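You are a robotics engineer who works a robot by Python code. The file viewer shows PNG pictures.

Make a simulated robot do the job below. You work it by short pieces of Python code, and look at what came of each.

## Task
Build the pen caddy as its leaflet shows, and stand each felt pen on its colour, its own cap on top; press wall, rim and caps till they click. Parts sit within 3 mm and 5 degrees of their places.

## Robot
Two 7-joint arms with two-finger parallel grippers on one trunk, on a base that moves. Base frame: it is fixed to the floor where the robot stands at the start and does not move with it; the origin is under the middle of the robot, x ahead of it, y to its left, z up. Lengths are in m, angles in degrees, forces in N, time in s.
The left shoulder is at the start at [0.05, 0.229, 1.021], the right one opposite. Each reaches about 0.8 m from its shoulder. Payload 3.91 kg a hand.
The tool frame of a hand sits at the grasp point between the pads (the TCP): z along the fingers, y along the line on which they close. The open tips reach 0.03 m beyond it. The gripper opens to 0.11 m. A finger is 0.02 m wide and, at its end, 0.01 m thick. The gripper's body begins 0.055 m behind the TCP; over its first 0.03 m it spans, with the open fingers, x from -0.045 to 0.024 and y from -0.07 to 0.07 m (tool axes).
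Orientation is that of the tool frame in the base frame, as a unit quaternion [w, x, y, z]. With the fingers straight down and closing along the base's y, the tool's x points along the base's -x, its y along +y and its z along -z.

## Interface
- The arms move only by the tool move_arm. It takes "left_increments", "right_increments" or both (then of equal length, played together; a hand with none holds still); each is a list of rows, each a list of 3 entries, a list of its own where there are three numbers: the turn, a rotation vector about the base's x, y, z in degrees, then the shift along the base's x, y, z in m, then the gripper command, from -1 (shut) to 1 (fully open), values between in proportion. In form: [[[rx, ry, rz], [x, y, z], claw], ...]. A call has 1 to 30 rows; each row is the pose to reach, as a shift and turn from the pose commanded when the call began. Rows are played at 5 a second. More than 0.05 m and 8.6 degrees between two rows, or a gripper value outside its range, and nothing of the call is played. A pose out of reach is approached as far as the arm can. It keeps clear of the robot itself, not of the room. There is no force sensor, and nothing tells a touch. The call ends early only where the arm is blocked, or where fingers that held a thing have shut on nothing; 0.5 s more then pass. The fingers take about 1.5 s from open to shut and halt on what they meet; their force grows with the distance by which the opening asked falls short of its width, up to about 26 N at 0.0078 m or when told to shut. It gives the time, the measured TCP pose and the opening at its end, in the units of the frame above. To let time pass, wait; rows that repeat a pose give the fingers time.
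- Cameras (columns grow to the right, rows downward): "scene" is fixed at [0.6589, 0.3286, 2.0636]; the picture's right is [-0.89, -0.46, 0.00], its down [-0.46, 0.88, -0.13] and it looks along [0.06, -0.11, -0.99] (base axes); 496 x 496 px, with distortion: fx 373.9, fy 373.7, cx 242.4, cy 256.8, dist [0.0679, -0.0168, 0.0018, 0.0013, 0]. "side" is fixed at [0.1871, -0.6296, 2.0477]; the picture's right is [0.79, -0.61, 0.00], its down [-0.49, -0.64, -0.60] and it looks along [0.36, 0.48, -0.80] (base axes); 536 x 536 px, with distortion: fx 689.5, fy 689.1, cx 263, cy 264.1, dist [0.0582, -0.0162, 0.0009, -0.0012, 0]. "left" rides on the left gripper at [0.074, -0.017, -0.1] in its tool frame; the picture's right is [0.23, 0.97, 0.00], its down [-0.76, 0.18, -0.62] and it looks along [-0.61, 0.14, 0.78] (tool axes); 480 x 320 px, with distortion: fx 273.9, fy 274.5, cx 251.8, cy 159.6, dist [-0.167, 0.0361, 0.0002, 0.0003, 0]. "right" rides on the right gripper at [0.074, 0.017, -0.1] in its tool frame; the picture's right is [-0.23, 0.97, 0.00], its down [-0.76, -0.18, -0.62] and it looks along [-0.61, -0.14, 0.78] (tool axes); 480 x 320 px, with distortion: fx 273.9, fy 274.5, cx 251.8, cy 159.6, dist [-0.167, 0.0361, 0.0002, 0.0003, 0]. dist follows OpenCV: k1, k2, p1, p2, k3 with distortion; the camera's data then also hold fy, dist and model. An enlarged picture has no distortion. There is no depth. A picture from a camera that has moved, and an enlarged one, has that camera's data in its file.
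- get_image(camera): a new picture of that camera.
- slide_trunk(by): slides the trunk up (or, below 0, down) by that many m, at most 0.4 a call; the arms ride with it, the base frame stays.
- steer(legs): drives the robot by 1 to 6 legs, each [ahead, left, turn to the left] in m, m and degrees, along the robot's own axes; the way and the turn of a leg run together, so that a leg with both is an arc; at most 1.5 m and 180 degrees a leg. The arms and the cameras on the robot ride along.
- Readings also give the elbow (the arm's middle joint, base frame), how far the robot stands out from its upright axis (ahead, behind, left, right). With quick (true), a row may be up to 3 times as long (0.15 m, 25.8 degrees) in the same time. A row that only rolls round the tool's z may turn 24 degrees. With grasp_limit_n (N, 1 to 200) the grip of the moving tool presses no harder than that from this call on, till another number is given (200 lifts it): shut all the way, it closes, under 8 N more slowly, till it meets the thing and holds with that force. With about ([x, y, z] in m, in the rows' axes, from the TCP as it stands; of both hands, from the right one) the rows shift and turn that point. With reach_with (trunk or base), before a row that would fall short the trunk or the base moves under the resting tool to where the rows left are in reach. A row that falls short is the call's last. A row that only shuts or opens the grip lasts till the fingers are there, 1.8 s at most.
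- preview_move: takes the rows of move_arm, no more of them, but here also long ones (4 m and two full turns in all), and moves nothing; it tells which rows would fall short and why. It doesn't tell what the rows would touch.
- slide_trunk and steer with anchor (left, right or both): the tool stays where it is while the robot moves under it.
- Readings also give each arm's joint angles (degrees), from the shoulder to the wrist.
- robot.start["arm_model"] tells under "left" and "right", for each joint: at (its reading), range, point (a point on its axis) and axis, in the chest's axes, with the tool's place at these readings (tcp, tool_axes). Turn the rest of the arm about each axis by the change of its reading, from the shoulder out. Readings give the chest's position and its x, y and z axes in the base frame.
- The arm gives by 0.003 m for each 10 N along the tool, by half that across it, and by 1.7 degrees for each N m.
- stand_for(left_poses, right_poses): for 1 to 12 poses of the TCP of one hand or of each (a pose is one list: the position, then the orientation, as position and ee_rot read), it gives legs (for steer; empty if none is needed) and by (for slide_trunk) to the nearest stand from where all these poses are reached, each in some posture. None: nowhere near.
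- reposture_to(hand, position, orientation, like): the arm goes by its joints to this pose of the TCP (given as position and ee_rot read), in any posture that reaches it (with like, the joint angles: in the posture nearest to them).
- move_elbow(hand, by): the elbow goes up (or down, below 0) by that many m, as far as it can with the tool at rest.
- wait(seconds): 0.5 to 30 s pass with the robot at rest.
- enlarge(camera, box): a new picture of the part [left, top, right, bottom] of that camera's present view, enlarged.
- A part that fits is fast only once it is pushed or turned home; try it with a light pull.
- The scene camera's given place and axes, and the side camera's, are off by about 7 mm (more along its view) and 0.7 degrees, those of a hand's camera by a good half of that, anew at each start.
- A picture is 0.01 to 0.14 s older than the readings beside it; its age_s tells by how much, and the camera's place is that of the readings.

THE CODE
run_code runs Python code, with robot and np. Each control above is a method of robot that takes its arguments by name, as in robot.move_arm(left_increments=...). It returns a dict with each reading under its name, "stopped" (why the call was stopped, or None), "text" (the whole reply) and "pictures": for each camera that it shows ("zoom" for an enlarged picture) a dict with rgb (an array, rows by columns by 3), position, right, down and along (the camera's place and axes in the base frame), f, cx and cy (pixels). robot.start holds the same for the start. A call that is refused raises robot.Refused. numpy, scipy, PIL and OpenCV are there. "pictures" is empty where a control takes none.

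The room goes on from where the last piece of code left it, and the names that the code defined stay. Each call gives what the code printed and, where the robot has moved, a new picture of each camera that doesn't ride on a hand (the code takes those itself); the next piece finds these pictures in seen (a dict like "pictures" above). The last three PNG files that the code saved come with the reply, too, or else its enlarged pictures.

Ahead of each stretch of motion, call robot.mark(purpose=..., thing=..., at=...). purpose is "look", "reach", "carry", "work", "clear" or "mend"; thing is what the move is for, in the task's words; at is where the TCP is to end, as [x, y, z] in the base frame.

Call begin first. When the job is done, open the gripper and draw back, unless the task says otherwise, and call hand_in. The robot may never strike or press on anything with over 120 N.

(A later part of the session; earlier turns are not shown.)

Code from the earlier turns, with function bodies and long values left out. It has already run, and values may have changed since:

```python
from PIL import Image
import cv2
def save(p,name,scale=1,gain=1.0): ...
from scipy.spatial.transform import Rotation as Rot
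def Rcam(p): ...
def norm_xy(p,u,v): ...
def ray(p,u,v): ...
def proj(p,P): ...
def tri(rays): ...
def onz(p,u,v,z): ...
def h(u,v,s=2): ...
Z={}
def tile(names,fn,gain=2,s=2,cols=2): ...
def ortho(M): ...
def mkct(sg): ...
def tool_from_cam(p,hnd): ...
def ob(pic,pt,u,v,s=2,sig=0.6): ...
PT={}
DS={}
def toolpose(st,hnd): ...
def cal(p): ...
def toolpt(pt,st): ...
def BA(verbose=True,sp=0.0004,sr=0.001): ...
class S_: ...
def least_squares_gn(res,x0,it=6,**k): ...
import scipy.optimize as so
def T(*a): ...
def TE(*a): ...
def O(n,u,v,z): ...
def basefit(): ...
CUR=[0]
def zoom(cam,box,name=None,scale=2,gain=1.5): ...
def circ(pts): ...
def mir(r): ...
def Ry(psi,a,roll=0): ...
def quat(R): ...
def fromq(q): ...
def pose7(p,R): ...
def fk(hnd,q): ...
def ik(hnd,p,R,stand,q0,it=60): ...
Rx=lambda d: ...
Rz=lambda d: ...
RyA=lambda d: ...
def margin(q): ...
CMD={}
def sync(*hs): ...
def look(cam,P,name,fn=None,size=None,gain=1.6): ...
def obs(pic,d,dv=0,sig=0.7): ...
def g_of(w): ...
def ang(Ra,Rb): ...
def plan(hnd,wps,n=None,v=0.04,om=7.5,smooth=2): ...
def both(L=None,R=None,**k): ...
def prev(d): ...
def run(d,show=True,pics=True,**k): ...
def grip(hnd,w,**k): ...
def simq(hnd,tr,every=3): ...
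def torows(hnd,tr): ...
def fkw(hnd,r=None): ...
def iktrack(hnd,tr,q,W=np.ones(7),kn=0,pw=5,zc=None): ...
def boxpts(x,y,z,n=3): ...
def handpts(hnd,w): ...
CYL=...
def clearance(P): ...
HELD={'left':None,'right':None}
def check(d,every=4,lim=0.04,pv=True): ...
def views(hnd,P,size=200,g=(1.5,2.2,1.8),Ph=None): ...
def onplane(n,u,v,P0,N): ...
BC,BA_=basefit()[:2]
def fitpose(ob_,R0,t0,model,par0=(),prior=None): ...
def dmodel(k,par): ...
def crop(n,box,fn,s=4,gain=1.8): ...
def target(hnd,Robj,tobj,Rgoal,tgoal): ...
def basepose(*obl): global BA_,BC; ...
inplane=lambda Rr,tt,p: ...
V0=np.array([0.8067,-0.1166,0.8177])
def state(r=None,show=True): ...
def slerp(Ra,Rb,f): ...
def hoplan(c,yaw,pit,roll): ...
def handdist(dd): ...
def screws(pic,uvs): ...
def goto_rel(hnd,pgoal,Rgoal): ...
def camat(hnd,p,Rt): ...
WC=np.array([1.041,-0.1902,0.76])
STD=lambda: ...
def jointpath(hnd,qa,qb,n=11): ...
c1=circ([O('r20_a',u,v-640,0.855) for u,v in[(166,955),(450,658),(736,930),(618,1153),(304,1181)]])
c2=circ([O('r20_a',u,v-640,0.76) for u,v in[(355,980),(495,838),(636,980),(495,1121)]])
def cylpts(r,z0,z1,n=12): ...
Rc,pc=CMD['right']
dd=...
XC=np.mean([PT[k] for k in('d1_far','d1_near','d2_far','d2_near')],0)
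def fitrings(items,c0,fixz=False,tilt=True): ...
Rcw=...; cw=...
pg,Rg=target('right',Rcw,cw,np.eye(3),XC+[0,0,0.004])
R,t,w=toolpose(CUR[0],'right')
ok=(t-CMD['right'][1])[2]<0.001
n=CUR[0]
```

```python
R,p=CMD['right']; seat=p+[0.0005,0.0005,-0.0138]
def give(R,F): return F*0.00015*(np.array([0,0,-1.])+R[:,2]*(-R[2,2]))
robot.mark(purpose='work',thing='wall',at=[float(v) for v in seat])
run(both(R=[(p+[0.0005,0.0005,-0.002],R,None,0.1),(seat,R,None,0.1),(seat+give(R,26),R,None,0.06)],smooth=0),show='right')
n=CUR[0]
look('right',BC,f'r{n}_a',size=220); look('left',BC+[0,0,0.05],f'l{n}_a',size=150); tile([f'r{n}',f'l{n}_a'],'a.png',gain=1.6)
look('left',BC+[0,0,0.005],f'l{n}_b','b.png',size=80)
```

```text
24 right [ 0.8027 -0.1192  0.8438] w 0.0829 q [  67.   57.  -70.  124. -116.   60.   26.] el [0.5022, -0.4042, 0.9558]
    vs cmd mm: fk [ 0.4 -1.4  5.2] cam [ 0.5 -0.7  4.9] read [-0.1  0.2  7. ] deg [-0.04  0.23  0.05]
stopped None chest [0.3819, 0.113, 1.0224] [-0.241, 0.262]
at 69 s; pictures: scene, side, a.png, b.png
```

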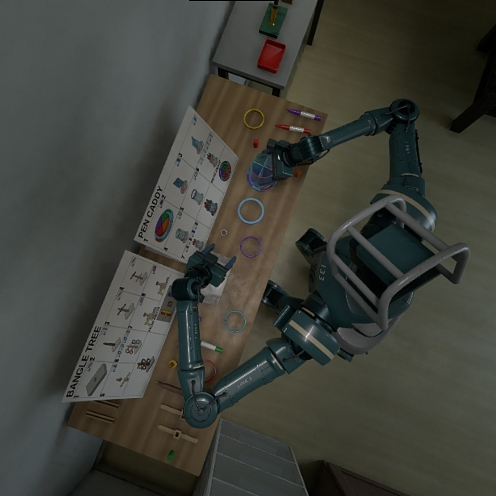

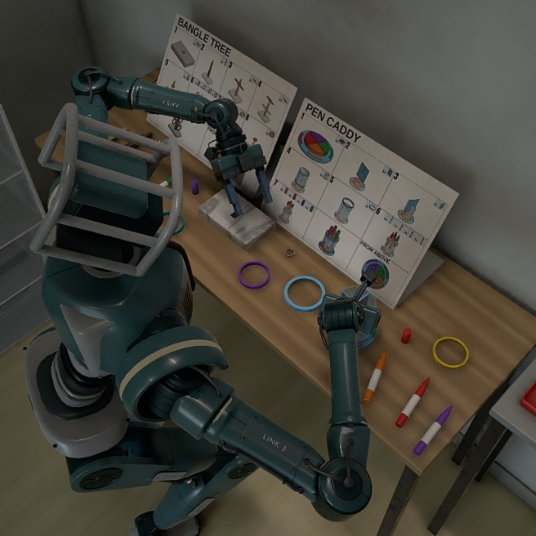

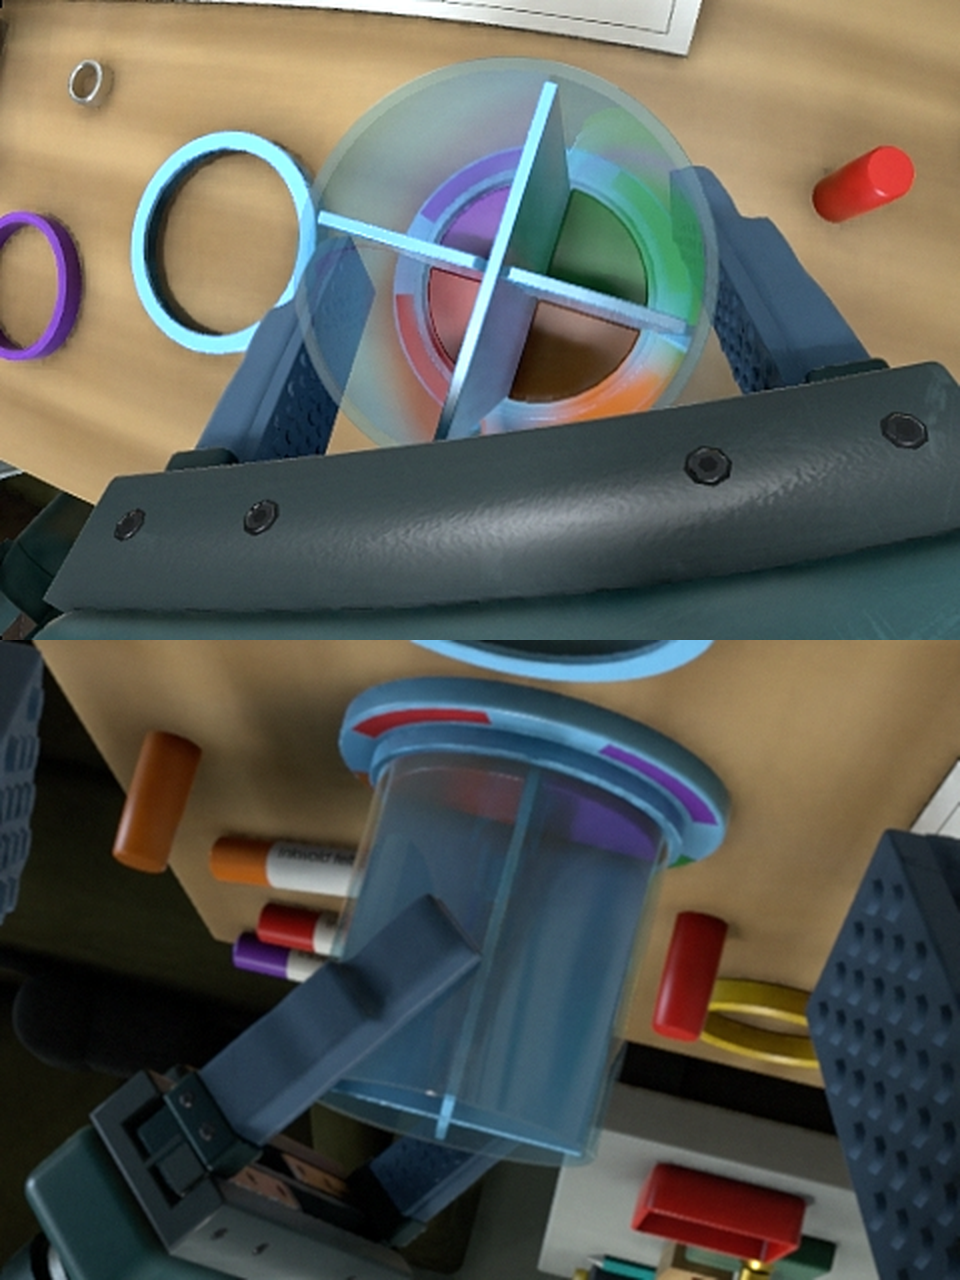

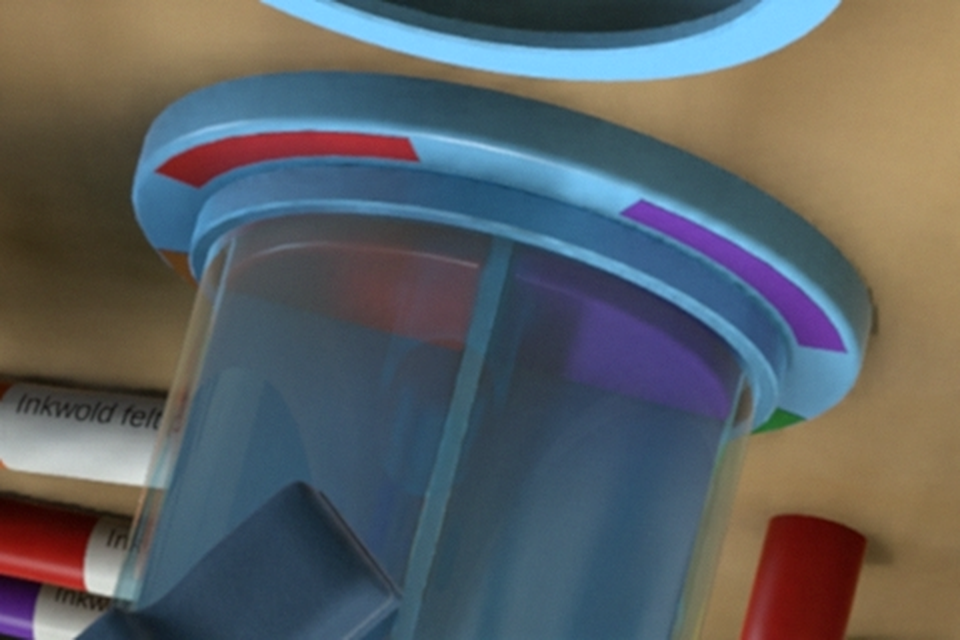

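```python
seat2=np.array([0.8022,-0.1190,seat[2]])
run(both(R=[(seat2,R,None,0.1),(seat2+[0,0,0.0035],R,None,0.1)],smooth=0),show='right')
n=CUR[0]
look('left',BC+[0,0,0.05],f'l{n}_a',size=150); tile([f'r{n}',f'l{n}_a'],'a.png',gain=1.6)
look('left',BC+[0,0,0.005],f'l{n}_b','b.png',size=80);
```

```text
25 right [ 0.8023 -0.1186  0.8468] w 0.0829 q [  68.   57.  -70.  125. -116.   61.   26.] el [0.5007, -0.4042, 0.9574]
    vs cmd mm: fk [ 0.   0.4 -0.8] cam [ 1.6  0.4 -2.5] read [-1.   0.6 -1.1] deg [0.02 0.11 0.09]
stopped None chest [0.3825, 0.111, 1.0222] [-0.241, 0.262]
at 70 s; pictures: scene, side, a.png, b.png
```

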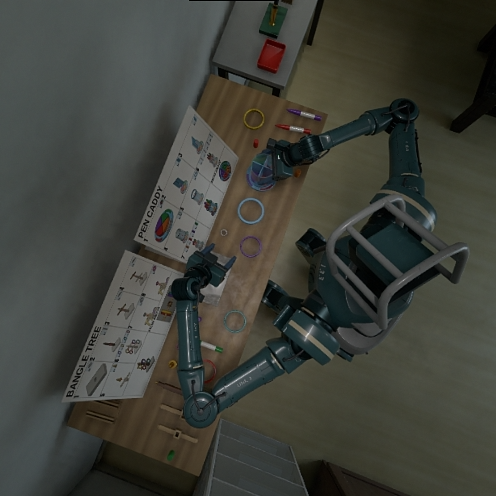

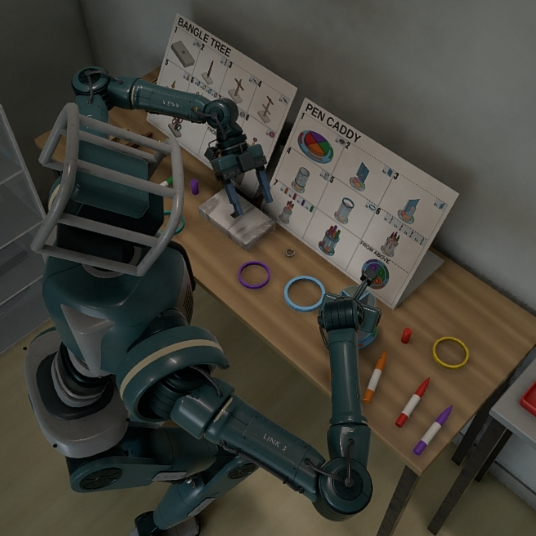

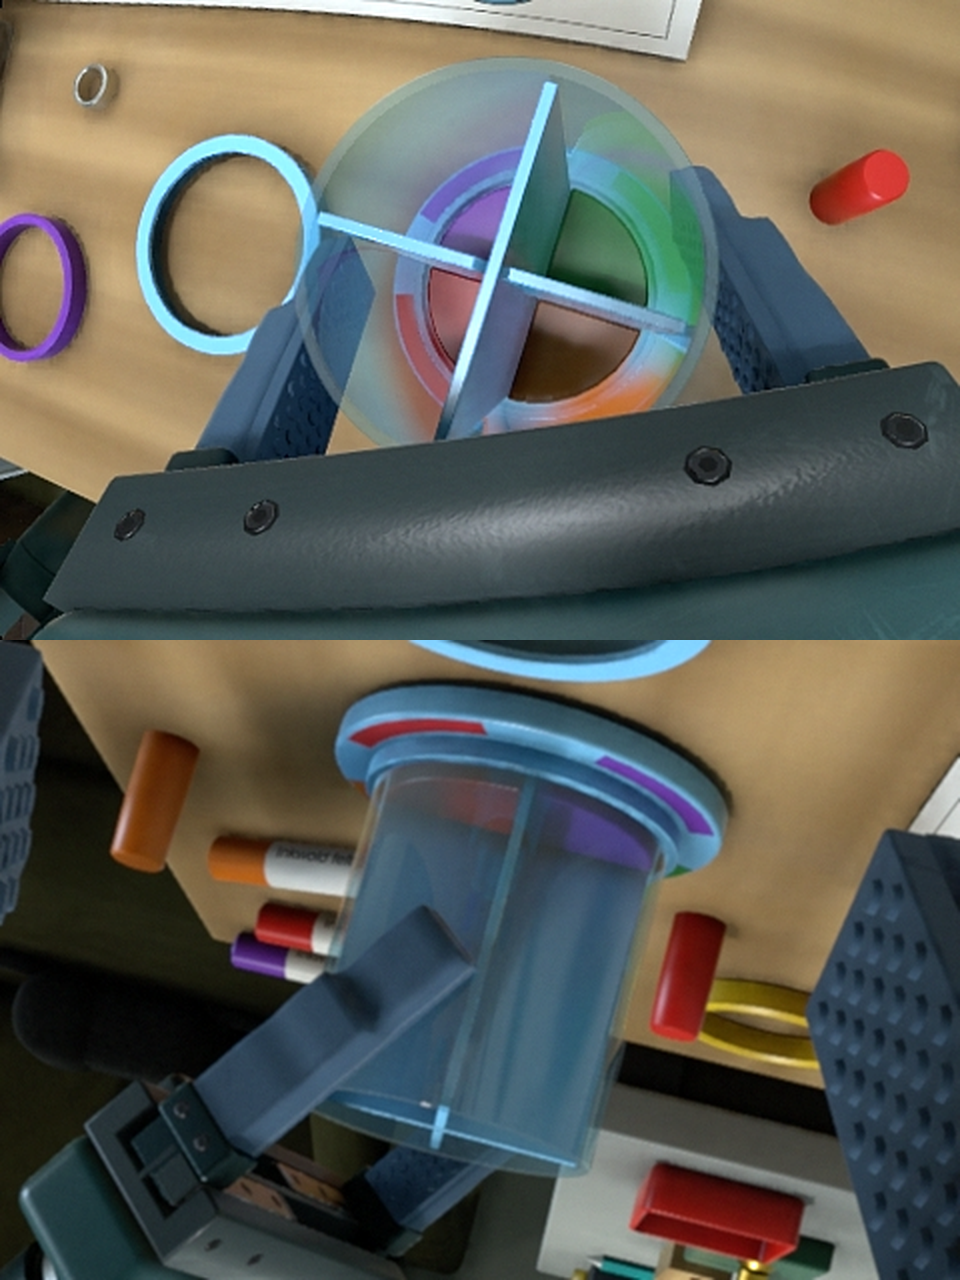

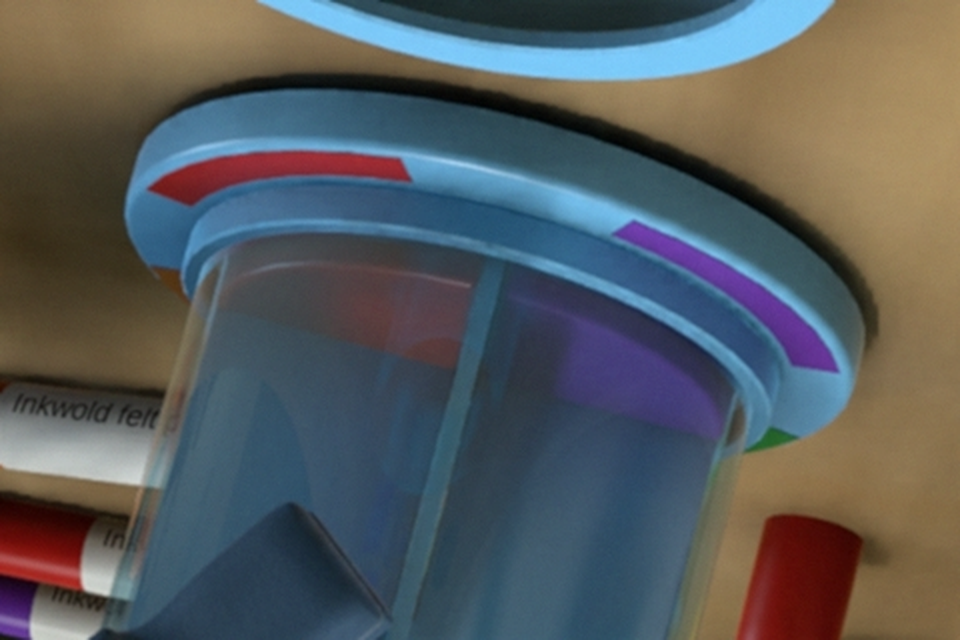

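```python
run(both(R=[(seat2-[0,0,0.0002],R,None,0.1)],smooth=0),pics=False)
robot.mark(purpose='clear',thing='wall',at=[float(v) for v in seat2+[0,0,0.07]])
grip('right',0.104,pics=False); HELD['right']=None
rc=circ([O('si_base',u,v,0.7715) for u,v in[(290,134),(490,297),(290,465),(90,297)]]); print(rc,circ([O('r25',u,v,0.7715) for u,v in[(137,252),(233,135),(228,354),(300,190)]]))
RC=np.r_[rc[0],0.76]; Rrim=Ry(22,0)
pre=RC+[0,0,0.062]
dd=both(R=[(seat2+[-0.008,-0.004,0.065],R,0.105,0.6),([0.788,-0.05,0.935],Ry(26,18),None),(pre+[0,0,0.075],Rrim,None),(pre,Rrim,None,0.6)],smooth=1)
CYL['caddy']=(0.808,-0.116,0.042,0.864); check(dd)
robot.mark(purpose='reach',thing='rim',at=[float(v) for v in RC+[0,0,0.0315]])
run(dd,show='right'); n=CUR[0]
look('right',RC,f'r{n}_a',size=300); look('left',RC+[0,0,0.02],f'l{n}_a',size=200); tile([f'r{n}_a',f'l{n}_a'],'a.png',gain=1.5)
look('side',V0,f'si{n}_a','c.png',gain=1.8);
```

```text
(array([0.7831, 0.0148]), 0.0461, 0.0001) (array([0.7823, 0.0169]), 0.045, 0.0015)
right {('hand', 'caddy'): (0.0082, 2), ('hand', 'table'): (0.032, 12)}
   0 [ 0.8005 -0.1199  0.8583] [  69.   58.  -69.  125. -114.   62.   26.] 0.0 el [ 0.499 -0.405  0.962]
   4 [ 0.7911 -0.0863  0.9223] [  82.   46.  -68.  121. -102.   83.   34.] 0.0 el [ 0.563 -0.376  0.999]
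   8 [0.7838 0.0052 0.898 ] [ 88.  19. -76. 102. -91. 102.  47.] 0.0 el [ 0.659 -0.267  1.018]
   12 [0.7831 0.0148 0.822 ] [ 82.  18. -82. 100. -97.  96.  48.] 0.0 el [ 0.66  -0.258  0.981]
13 rows; every row is in reach
26 right [0.7839 0.0148 0.8217] w 0.1037 q [ 82.  18. -83. 100. -96.  96.  48.] el [0.6598, -0.2604, 0.9819]
    vs cmd mm: fk [ 0.3 -0.   0.2] cam [ 1.6 -0.7 -1.2] read [ 1.4  0.6 -0.9] deg [ 0.1  -0.03 -0.  ]
stopped None chest [0.3828, 0.1111, 1.0205] [-0.241, 0.262]
at 75 s; pictures: scene, side, a.png, c.png
```

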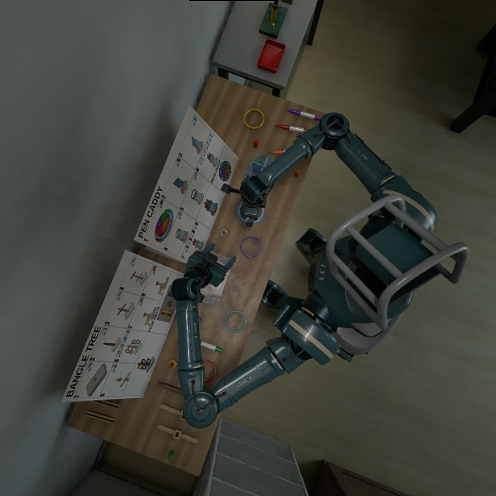

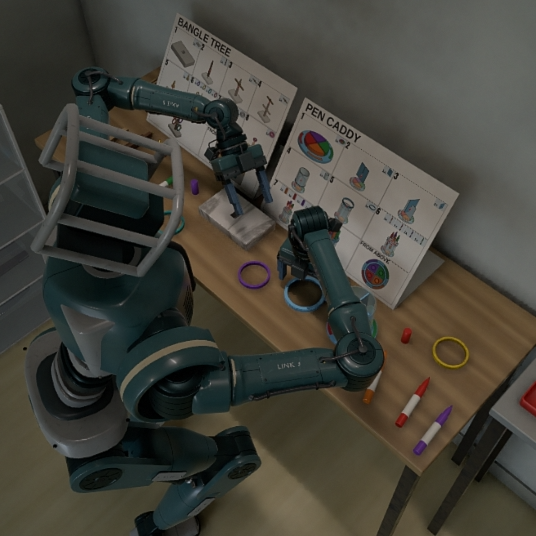

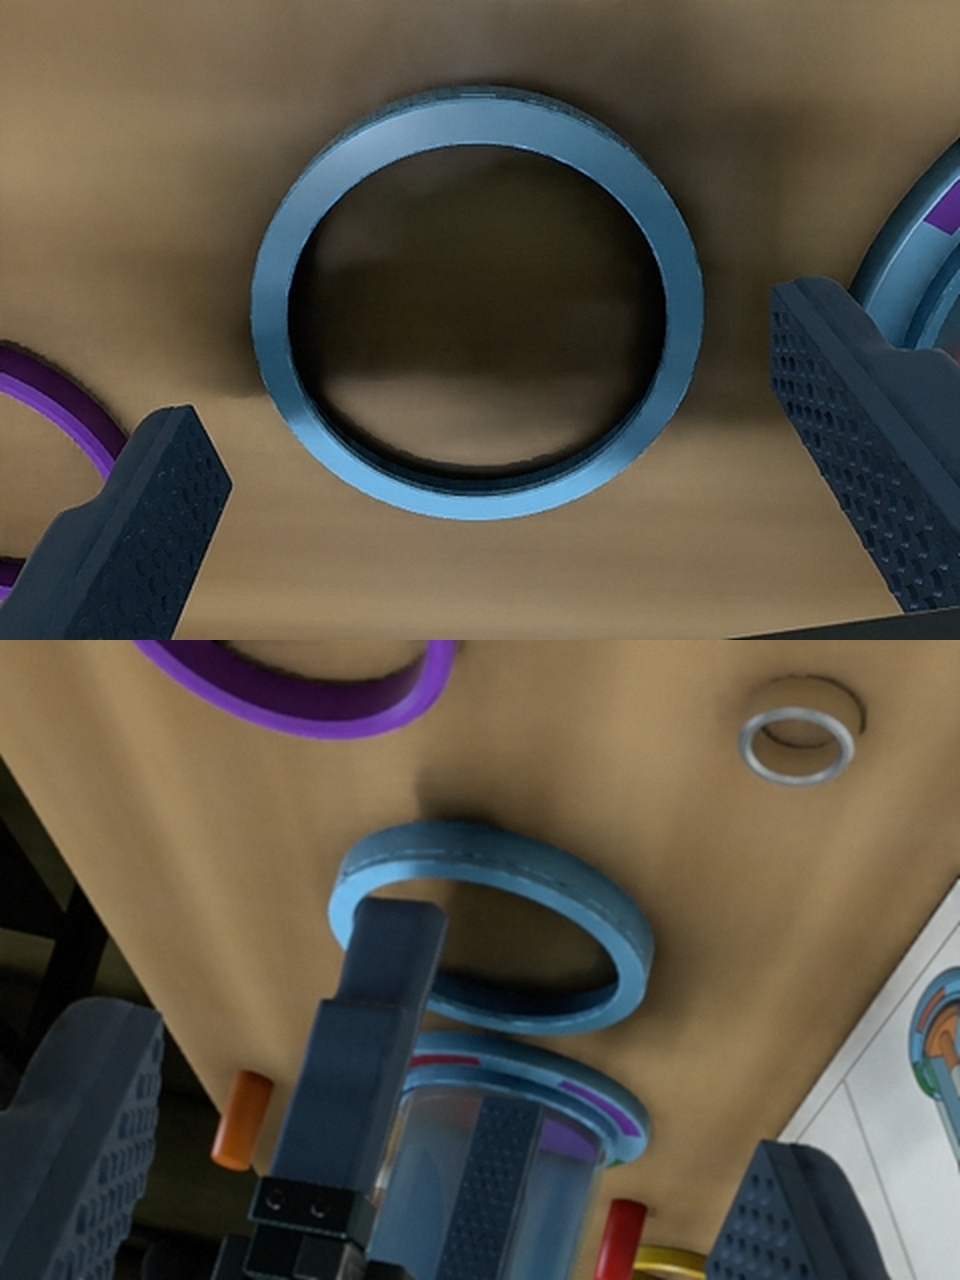

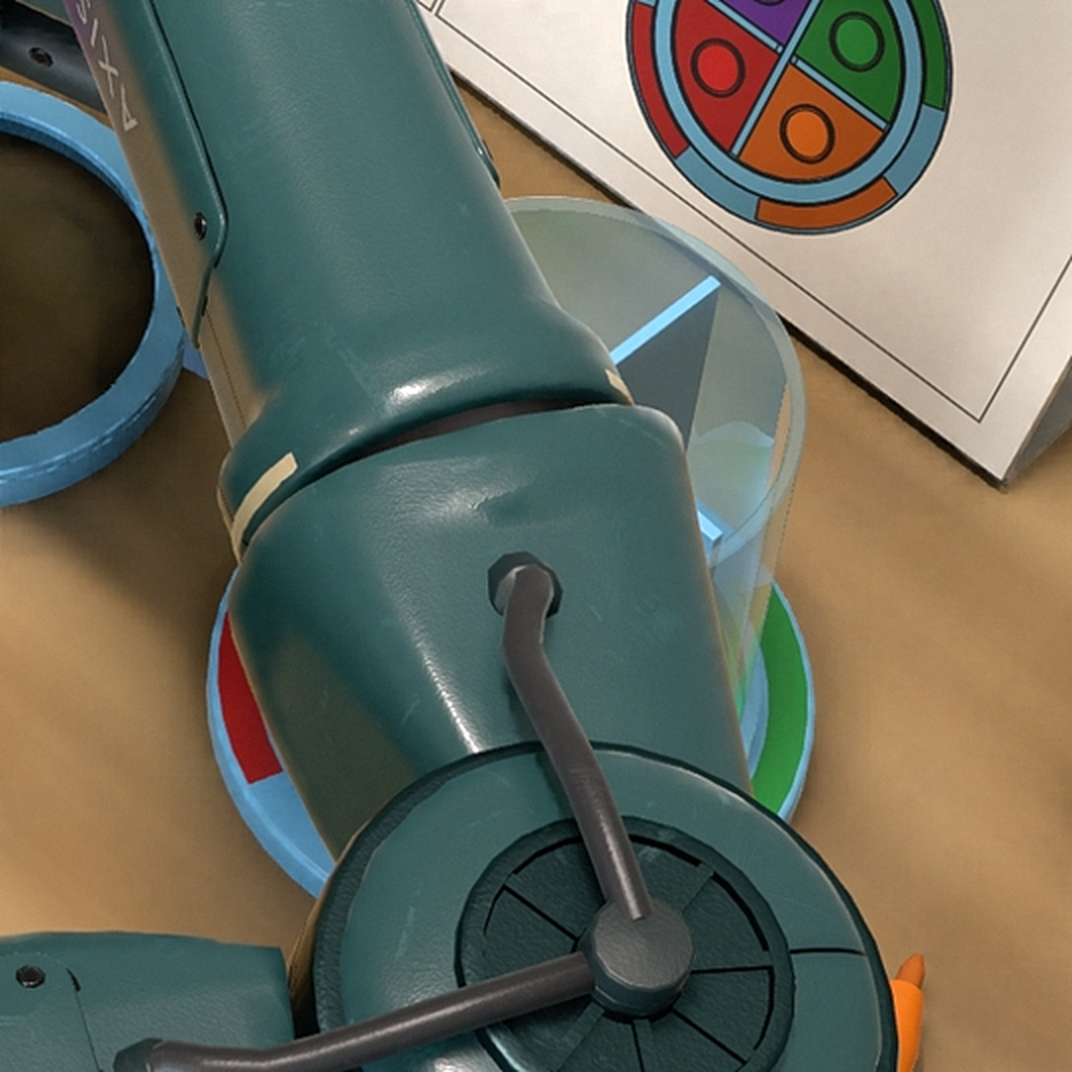

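```python
c,_=fitrings([('r26_a',0,0.0461,[(251,315),(475,97),(704,310),(475,520)]),('r26_a',0,0.0386,[(289,315),(475,143),(667,315),(478,495)])],RC+[0,0,0.0115],tilt=False); print(c)
c2=circ([O('r26_a',u,v,0.772) for u,v in[(251,315),(475,97),(704,310),(475,520)]]); print(c2)
RC[:2]=(c2[0]+RC[:2])/2
pg,Rg=goto_rel('right',RC+[0,0,0.0318],Rrim); print(pg-CMD['right'][1])
run(both(R=[(pg,Rg,0.102,0.3)]),pics=False)
grip('right',0,show='right'); n=CUR[0]
look('right',RC,f'r{n}_a',size=340); look('left',RC+[0,0,0.02],f'l{n}_a',size=160); tile([f'r{n}_a',f'l{n}_a'],'a.png',gain=1.5)
```

```text
res mm [-0.  -0.  -0.2  0.1 -0.1  0.2  0.  -0.  -0.   0. ]
[0.7838 0.0149 0.7721]
(array([0.7836, 0.0149]), 0.0461, 0.0001)
[-0.0005  0.0001 -0.0299]
27 right [0.7833 0.0147 0.7926] w 0.0911 q [  80.   18.  -85.  100. -100.   93.   47.] el [0.6564, -0.2613, 0.9686]
    vs cmd mm: fk [0.6 0.  1.3] cam [ 0.9 -1.  -0.8] read [ 0.9  0.1 -0.4] deg [ 0.23 -0.21  0.05]
stopped None chest [0.3828, 0.1112, 1.0205] [-0.241, 0.262]
at 77 s; pictures: scene, side, a.png
```

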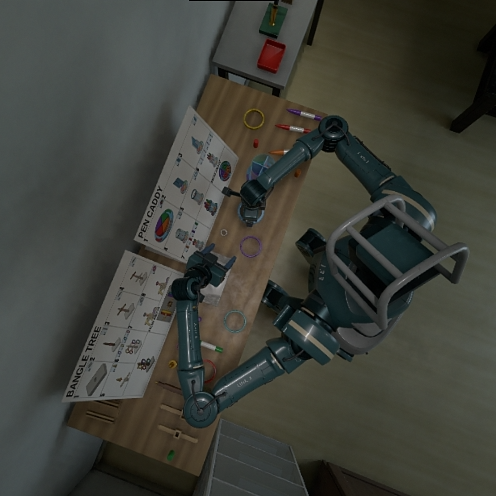

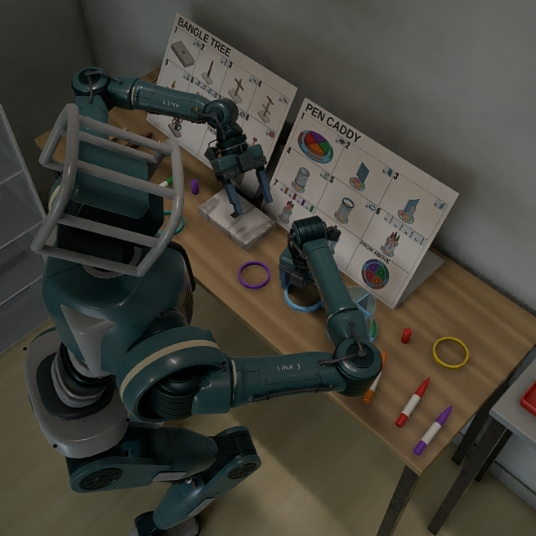

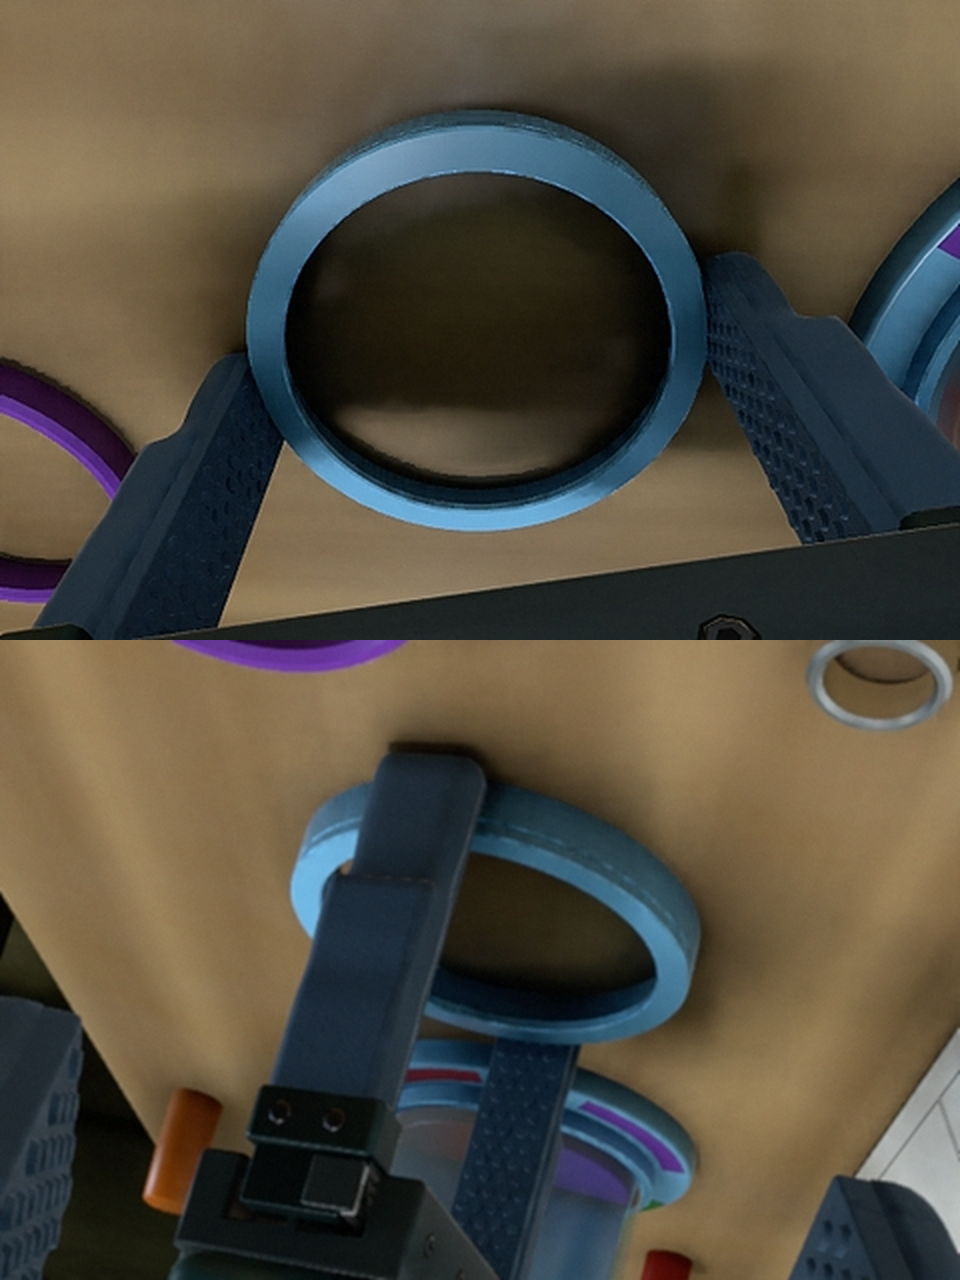

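```python
c2=circ([O('r27_a',u,v,0.772) for u,v in[(247,330),(478,124),(709,325),(475,532)]]); print(c2); RC[:2]=c2[0]
wt=circ([O('si26_a',u,v,0.863) for u,v in[(555,196),(712,250),(805,420),(760,532)]]); print(wt)
WT=np.r_[wt[0],0.863]
R,t,w=toolpose(27,'right'); HELD['right']=(cylpts(0.046,0,0.012)+RC-t)@R
pg,Rg=target('right',np.eye(3),RC,np.eye(3),WT+[0,0,0.006]); Rc,pc=CMD['right']
dd=both(R=[(pc+[0,0,0.07],Rc,None,0.8),(pc+[0.003,-0.02,0.125],Rc,None),(pg+[-0.002,0.012,0.018],Rg,None),(pg,Rg,None,0.3)],smooth=1)
check(dd,pv=False)
robot.mark(purpose='carry',thing='rim',at=[float(v) for v in pg-[0,0,0.014]])
run(dd,show='right'); n=CUR[0]
look('right',WT,f'r{n}_a',size=340); look('left',WT,f'l{n}_a',size=100); tile([f'r{n}_a',f'l{n}_a'],'a.png',gain=1.5)
look('scene',V0,f'sc{n}_a','b.png',gain=2.0);
```

```text
(array([0.7832, 0.0148]), 0.0463, 0.0002)
(array([ 0.8065, -0.116 ]), 0.0426, 0.0)
right {('hand', 'table'): (0.022, 0), ('hand', 'caddy'): (0.0077, 8), ('held', 'table'): (0.0192, 0), ('held', 'caddy'): (0.0046, 8)}
   0 [0.7826 0.0149 0.8121] [ 81.  18. -84. 100. -98.  95.  48.] 0.0 el [ 0.66  -0.258  0.978]
   4 [ 0.7919 -0.039   0.9163] [ 91.  24. -75.  99. -87. 105.  42.] 0.0 el [ 0.646 -0.29   1.029]
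   8 [ 0.8059 -0.116   0.9011] [ 88.  34. -75.  99. -89. 104.  30.] 0.0 el [ 0.612 -0.334  1.019]
28 right [ 0.8061 -0.1161  0.9015] w 0.0911 q [ 95.  35. -83.  99. -85.  98.  30.] el [0.6038, -0.3408, 1.0453]
    vs cmd mm: fk [ 0.  -0.2  0.3] cam [ 0.3 -0.7  0.4] read [0.7 0.8 0.5] deg [ 0.24 -0.11  0.02]
stopped None chest [0.3828, 0.1111, 1.021] [-0.241, 0.262]
at 79 s; pictures: scene, side, a.png, b.png
```

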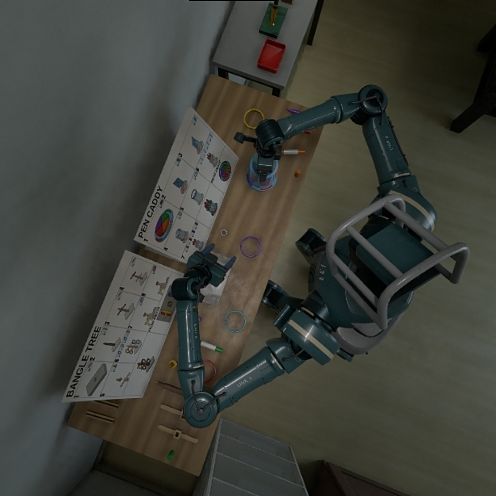

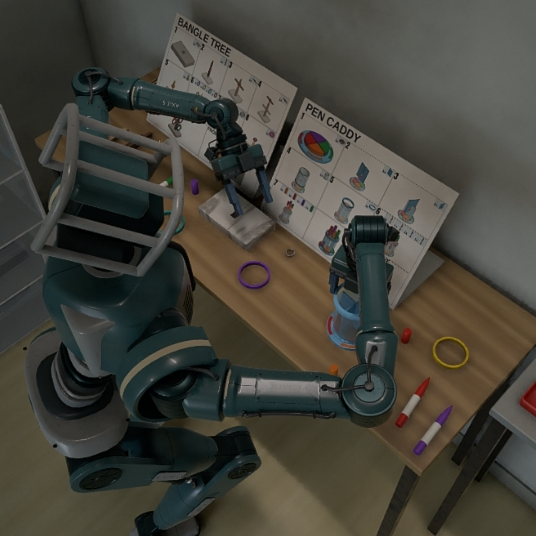

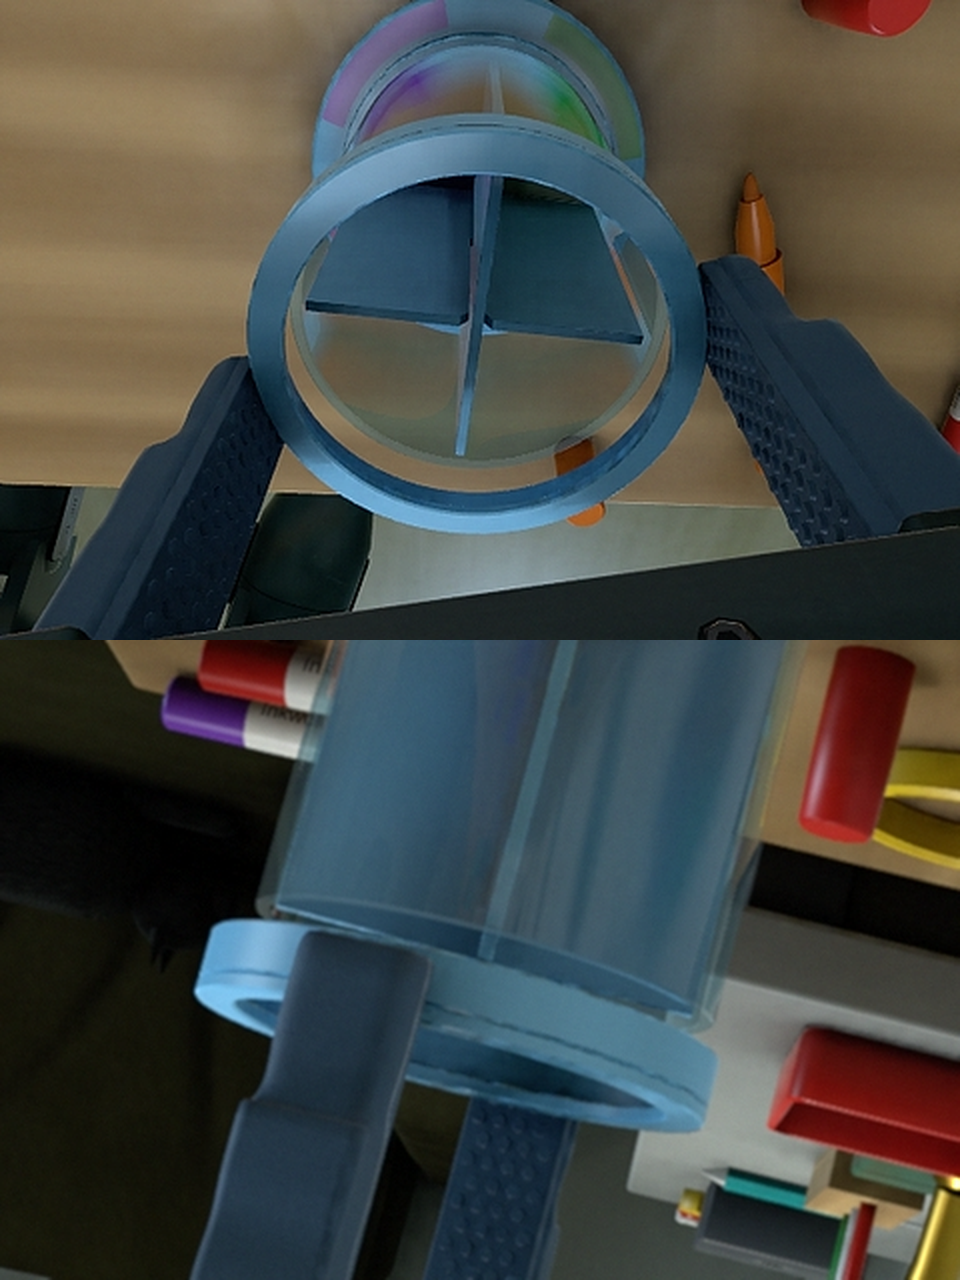

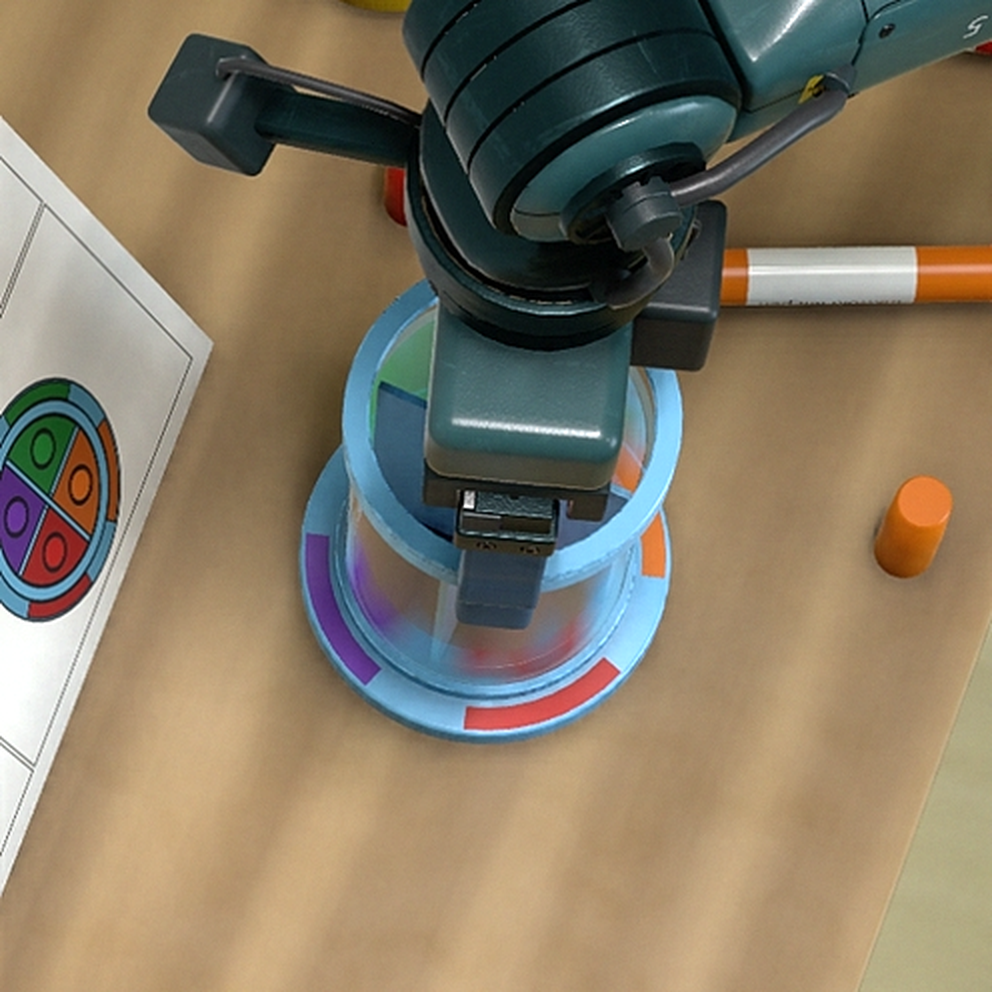

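```python
basepose(('sc28_a',{'p_o2':(306,533),'p_i2':(329,536),'p_o1':(367,686),'p_i1':(381,668),'r_o2':(465,729),'r_i2':(467,708),'r_o1':(621,673),'r_i1':(605,657),'o_o2':(665,577)}))
rt,Rrt=fitrings([('r28_a',0,0.0462,[(247,332),(478,128),(709,327),(475,534)]),('r28_a',0,0.0386,[(285,335),(478,174),(671,330),(478,511)]),('sc28_a',0,0.0462,[(342,420),(683,420),(400,553),(630,540)])],WT+[0,0,0.018]); print(rt,np.degrees(Rot.from_matrix(Rrt).as_rotvec()))
print('wall from hand',circ([O('r28_a',u,v,0.8632) for u,v in[(292,310),(370,437),(475,467),(575,440),(658,310)]]),(O('r28_a',307,306,0.8618)+O('r28_a',643,340,0.8618))/2)
yv=np.array([0,1.,0])
print('left cam x: wall',(onplane('l28_a',259,905-640,BC,yv)+onplane('l28_a',716,1022-640,BC,yv))/2,'rim',(onplane('l28_a',209,930-640,BC,yv)+onplane('l28_a',717,1062-640,BC,yv))/2,(onplane('l28_a',194,990-640,BC,yv)-onplane('l28_a',704,1120-640,BC,yv)))
look('side',V0,'si28_a','c.png',gain=1.8);
```

```text
base [ 0.808  -0.1162  0.7678] 3.1 max res 0.6
res mm [ 0.3 -0.3 -0.1  0.1 -0.1  0.2  0.9 -0.1 -0.4  0.2  0.8 -0.1]
[ 0.8065 -0.1146  0.8814] [-7.0251 -1.2719  0.    ]
wall from hand (array([ 0.8069, -0.1153]), 0.0404, 0.0) [ 0.8075 -0.1159  0.8618]
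left cam x: wall [ 0.8086 -0.1162  0.8626] rim [ 0.8059 -0.1162  0.8693] [-0.0927  0.      0.0014]
at 79 s; pictures: c.png
```

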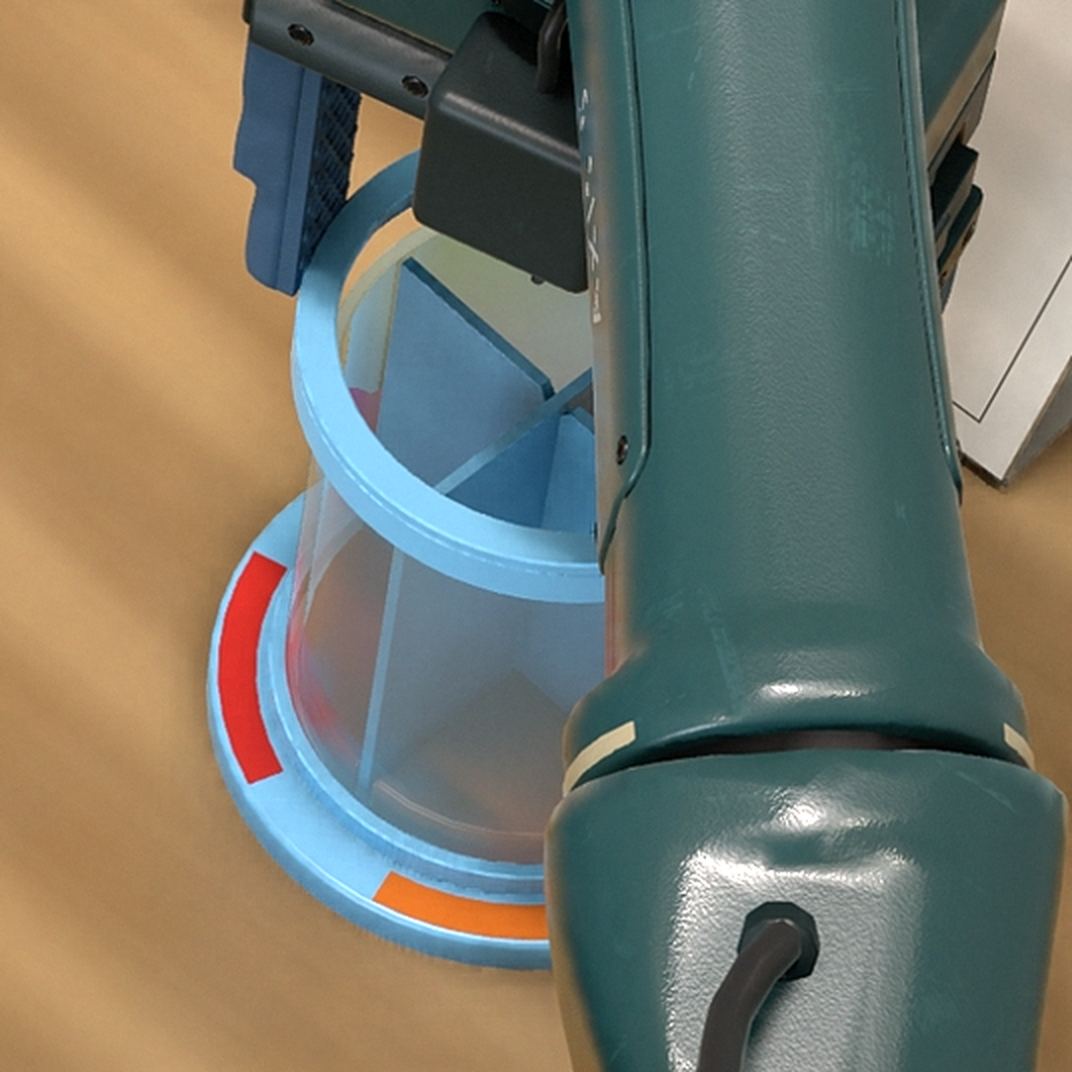

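```python
from scipy.ndimage import map_coordinates, gaussian_filter
def snap(n,P,Pout,rng=4,thr=4):
    """P: 3D points on an edge, Pout: nearby points giving the search direction; returns 2x pixels"""
    p=cal(Z[n]); a=proj(p,P); d_=proj(p,Pout)-a; d_/=np.linalg.norm(d_,axis=1)[:,None]
    im=gaussian_filter(Z[n]['rgb'].astype(float),(0.7,0.7,0)); s=np.arange(-rng,rng+0.01,0.1); out=[]
    H,W=im.shape[:2]
    for q,e in zip(a,d_):
        xy=q+s[:,None]*e
        if xy.min()<1 or xy[:,0].max()>W-2 or xy[:,1].max()>H-2: continue
        v=np.stack([map_coordinates(im[...,c],[xy[:,1],xy[:,0]],order=1) for c in range(3)],1)
        g=np.linalg.norm(gaussian_filter(np.gradient(v,0.1,axis=0),(5,0)),axis=1); i=g.argmax()
        if g[i]>thr and 3<i<len(s)-4: out.append(tuple(xy[i]*2+0.5))
    return out
def ring(c,r,a0=0,a1=360,n=40): a=np.radians(np.linspace(a0,a1,n)); return np.array(c)+r*np.c_[np.cos(a),np.sin(a),0*a]
def snapring(n,c,r,a0=0,a1=360,k=40,**kw): return snap(n,ring(c,r,a0,a1,k),ring(c,r+0.001,a0,a1,k),**kw)
def fitrings(items,c0,fixz=False,tilt=True):
    def res(x):
        Rr=Rot.from_rotvec([x[3],x[4],0]).as_matrix(); N=Rr[:,2]; r=[]
        for (n_,hh,rad,uvs),rs in zip(items,rays):
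            c=c0+x[:3]+hh*N
            for o,d in rs: r.append((np.linalg.norm(o+d*((c-o)@N)/(d@N)-c)-rad)*1000)
        if fixz: r.append(x[2]*30000)
        if not tilt: r+= [x[3]*1e5,x[4]*1e5]
        return np.array(r)/0.1
    rays=[[ray(cal(Z[it[0]]),*h(*uv)) for uv in it[3]] for it in items]
    s=least_squares_gn(res,np.zeros(5)); r=res(s.x)*0.1; print('n',len(r),'median res mm',np.round(np.median(np.abs(r)),2),np.round(np.median(r),2))
    return c0+s.x[:3],Rot.from_rotvec([s.x[3],s.x[4],0]).as_matrix()
def overlay(n,fn,curves=(),pts=(),gain=1.5):
    im=np.clip(Z[n]['rgb']*float(gain),0,255).astype(np.uint8); im=cv2.resize(im,None,fx=2,fy=2,interpolation=cv2.INTER_CUBIC)
    for P in curves: cv2.polylines(im,[np.round((proj(cal(Z[n]),P)*2+0.5)*16).astype(np.int32)],False,(255,255,0),1,cv2.LINE_AA,4)
    for u,v in pts: cv2.circle(im,(int(round(u)),int(round(v))),2,(255,0,0),-1)
    Image.fromarray(im).save(fn)
rt=np.array([0.8063,-0.1160,0.881])
items=[('r28_a',0,0.0386,snapring('r28_a',rt,0.0386,-70,110,rng=3)),('r28_a',0,0.0462,snapring('r28_a',rt,0.0462,100,300,rng=3)),('si28_a',0,0.0386,snapring('si28_a',rt,0.0386,130,230,k=20)),('sc28_a',0,0.0462,snapring('sc28_a',rt,0.0462,-40,10,k=12,rng=3)+snapring('sc28_a',rt,0.0462,195,220,k=8,rng=3))]
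for tl in (True,False):
    rt2,Rrt=fitrings(items,rt,tilt=tl); print('rim',rt2,np.degrees(Rot.from_matrix(Rrt).as_rotvec()))
wt=np.array([0.8078,-0.1161,0.863])
it2=[('r28_a',0,0.0417,snapring('r28_a',wt,0.0417,110,290,rng=4)),('si28_a',0,0.0417,snapring('si28_a',wt,0.0417,85,125,k=12))]
wt2,_=fitrings(it2,wt,tilt=False); print('wall',wt2); wt2,_=fitrings(it2,wt,tilt=False,fixz=True); print('wall',wt2)
overlay('r28_a','a.png',[ring(wt2,0.0417)],items[0][3]+items[1][3]+it2[0][3]); overlay('l28_a','b.png',[ring(wt2,0.0417),ring(rt2,0.0462),ring(rt2-[0,0,0.012],0.0462)])
```

```text
n 110 median res mm 0.2 0.12
rim [ 0.8063 -0.1158  0.8803] [-0.1053  0.5912  0.    ]
n 112 median res mm 0.27 0.22
rim [ 0.8062 -0.1158  0.8806] [-0.  0.  0.]
n 43 median res mm 0.14 0.0
wall [ 0.8079 -0.1161  0.8633]
n 44 median res mm 0.11 0.02
wall [ 0.8076 -0.1161  0.863 ]
at 79 s; pictures: a.png, b.png
```

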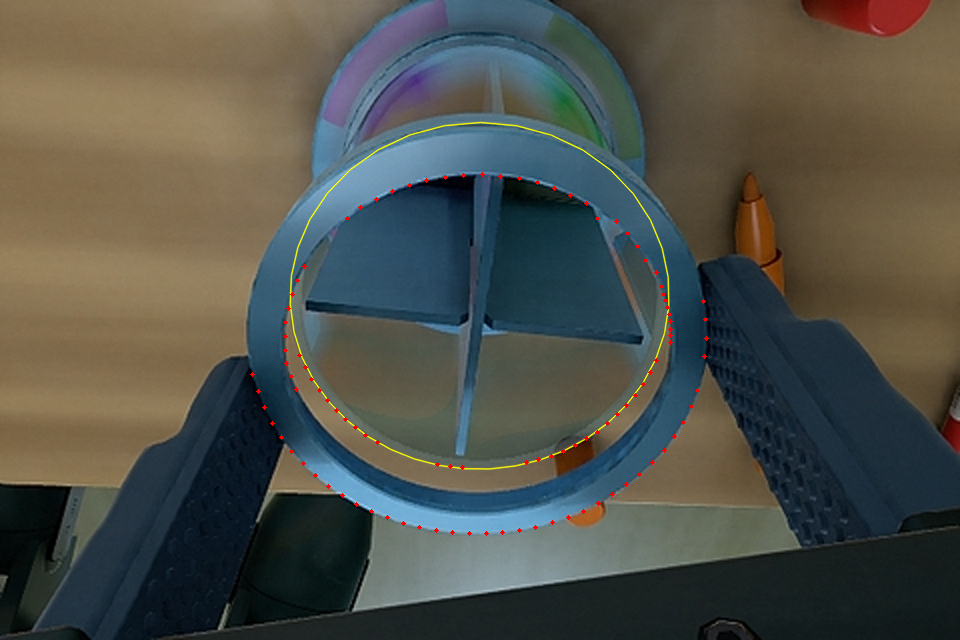

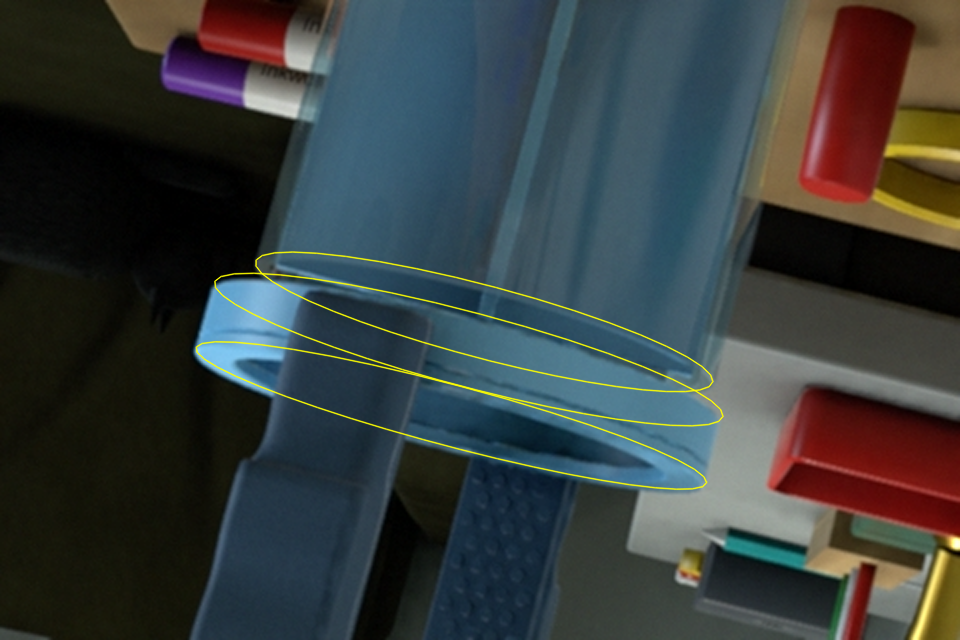

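```python
pg,Rg=target('right',RyA(0.5),np.array([0.8062,-0.1158,0.8806]),np.eye(3),np.array([0.8079,-0.1161,0.8775])); print(pg-CMD['right'][1])
seat=pg-[0,0,0.0115]
robot.mark(purpose='work',thing='rim',at=[float(v) for v in seat])
run(both(R=[(pg,Rg,None,0.06),(seat,Rg,None,0.08),(seat+give(Rg,24),Rg,None,0.06)],smooth=0),show='right'); n=CUR[0]
look('right',WT,f'r{n}_a',size=340); look('left',WT,f'l{n}_a',size=100); tile([f'r{n}_a',f'l{n}_a'],'a.png',gain=1.5)
```

```text
[ 0.0015 -0.0003 -0.0031]
29 right [ 0.8083 -0.116   0.8864] w 0.0911 q [ 93.  35. -84.  99. -87.  97.  30.] el [0.6094, -0.3381, 1.0366]
    vs cmd mm: fk [0.8 0.4 6.7] cam [1.6 0.6 7.1] read [ 0.2 -0.3  8.3] deg [0.16 0.11 0.04]
stopped None chest [0.3832, 0.112, 1.0205] [-0.241, 0.262]
at 81 s; pictures: scene, side, a.png
```

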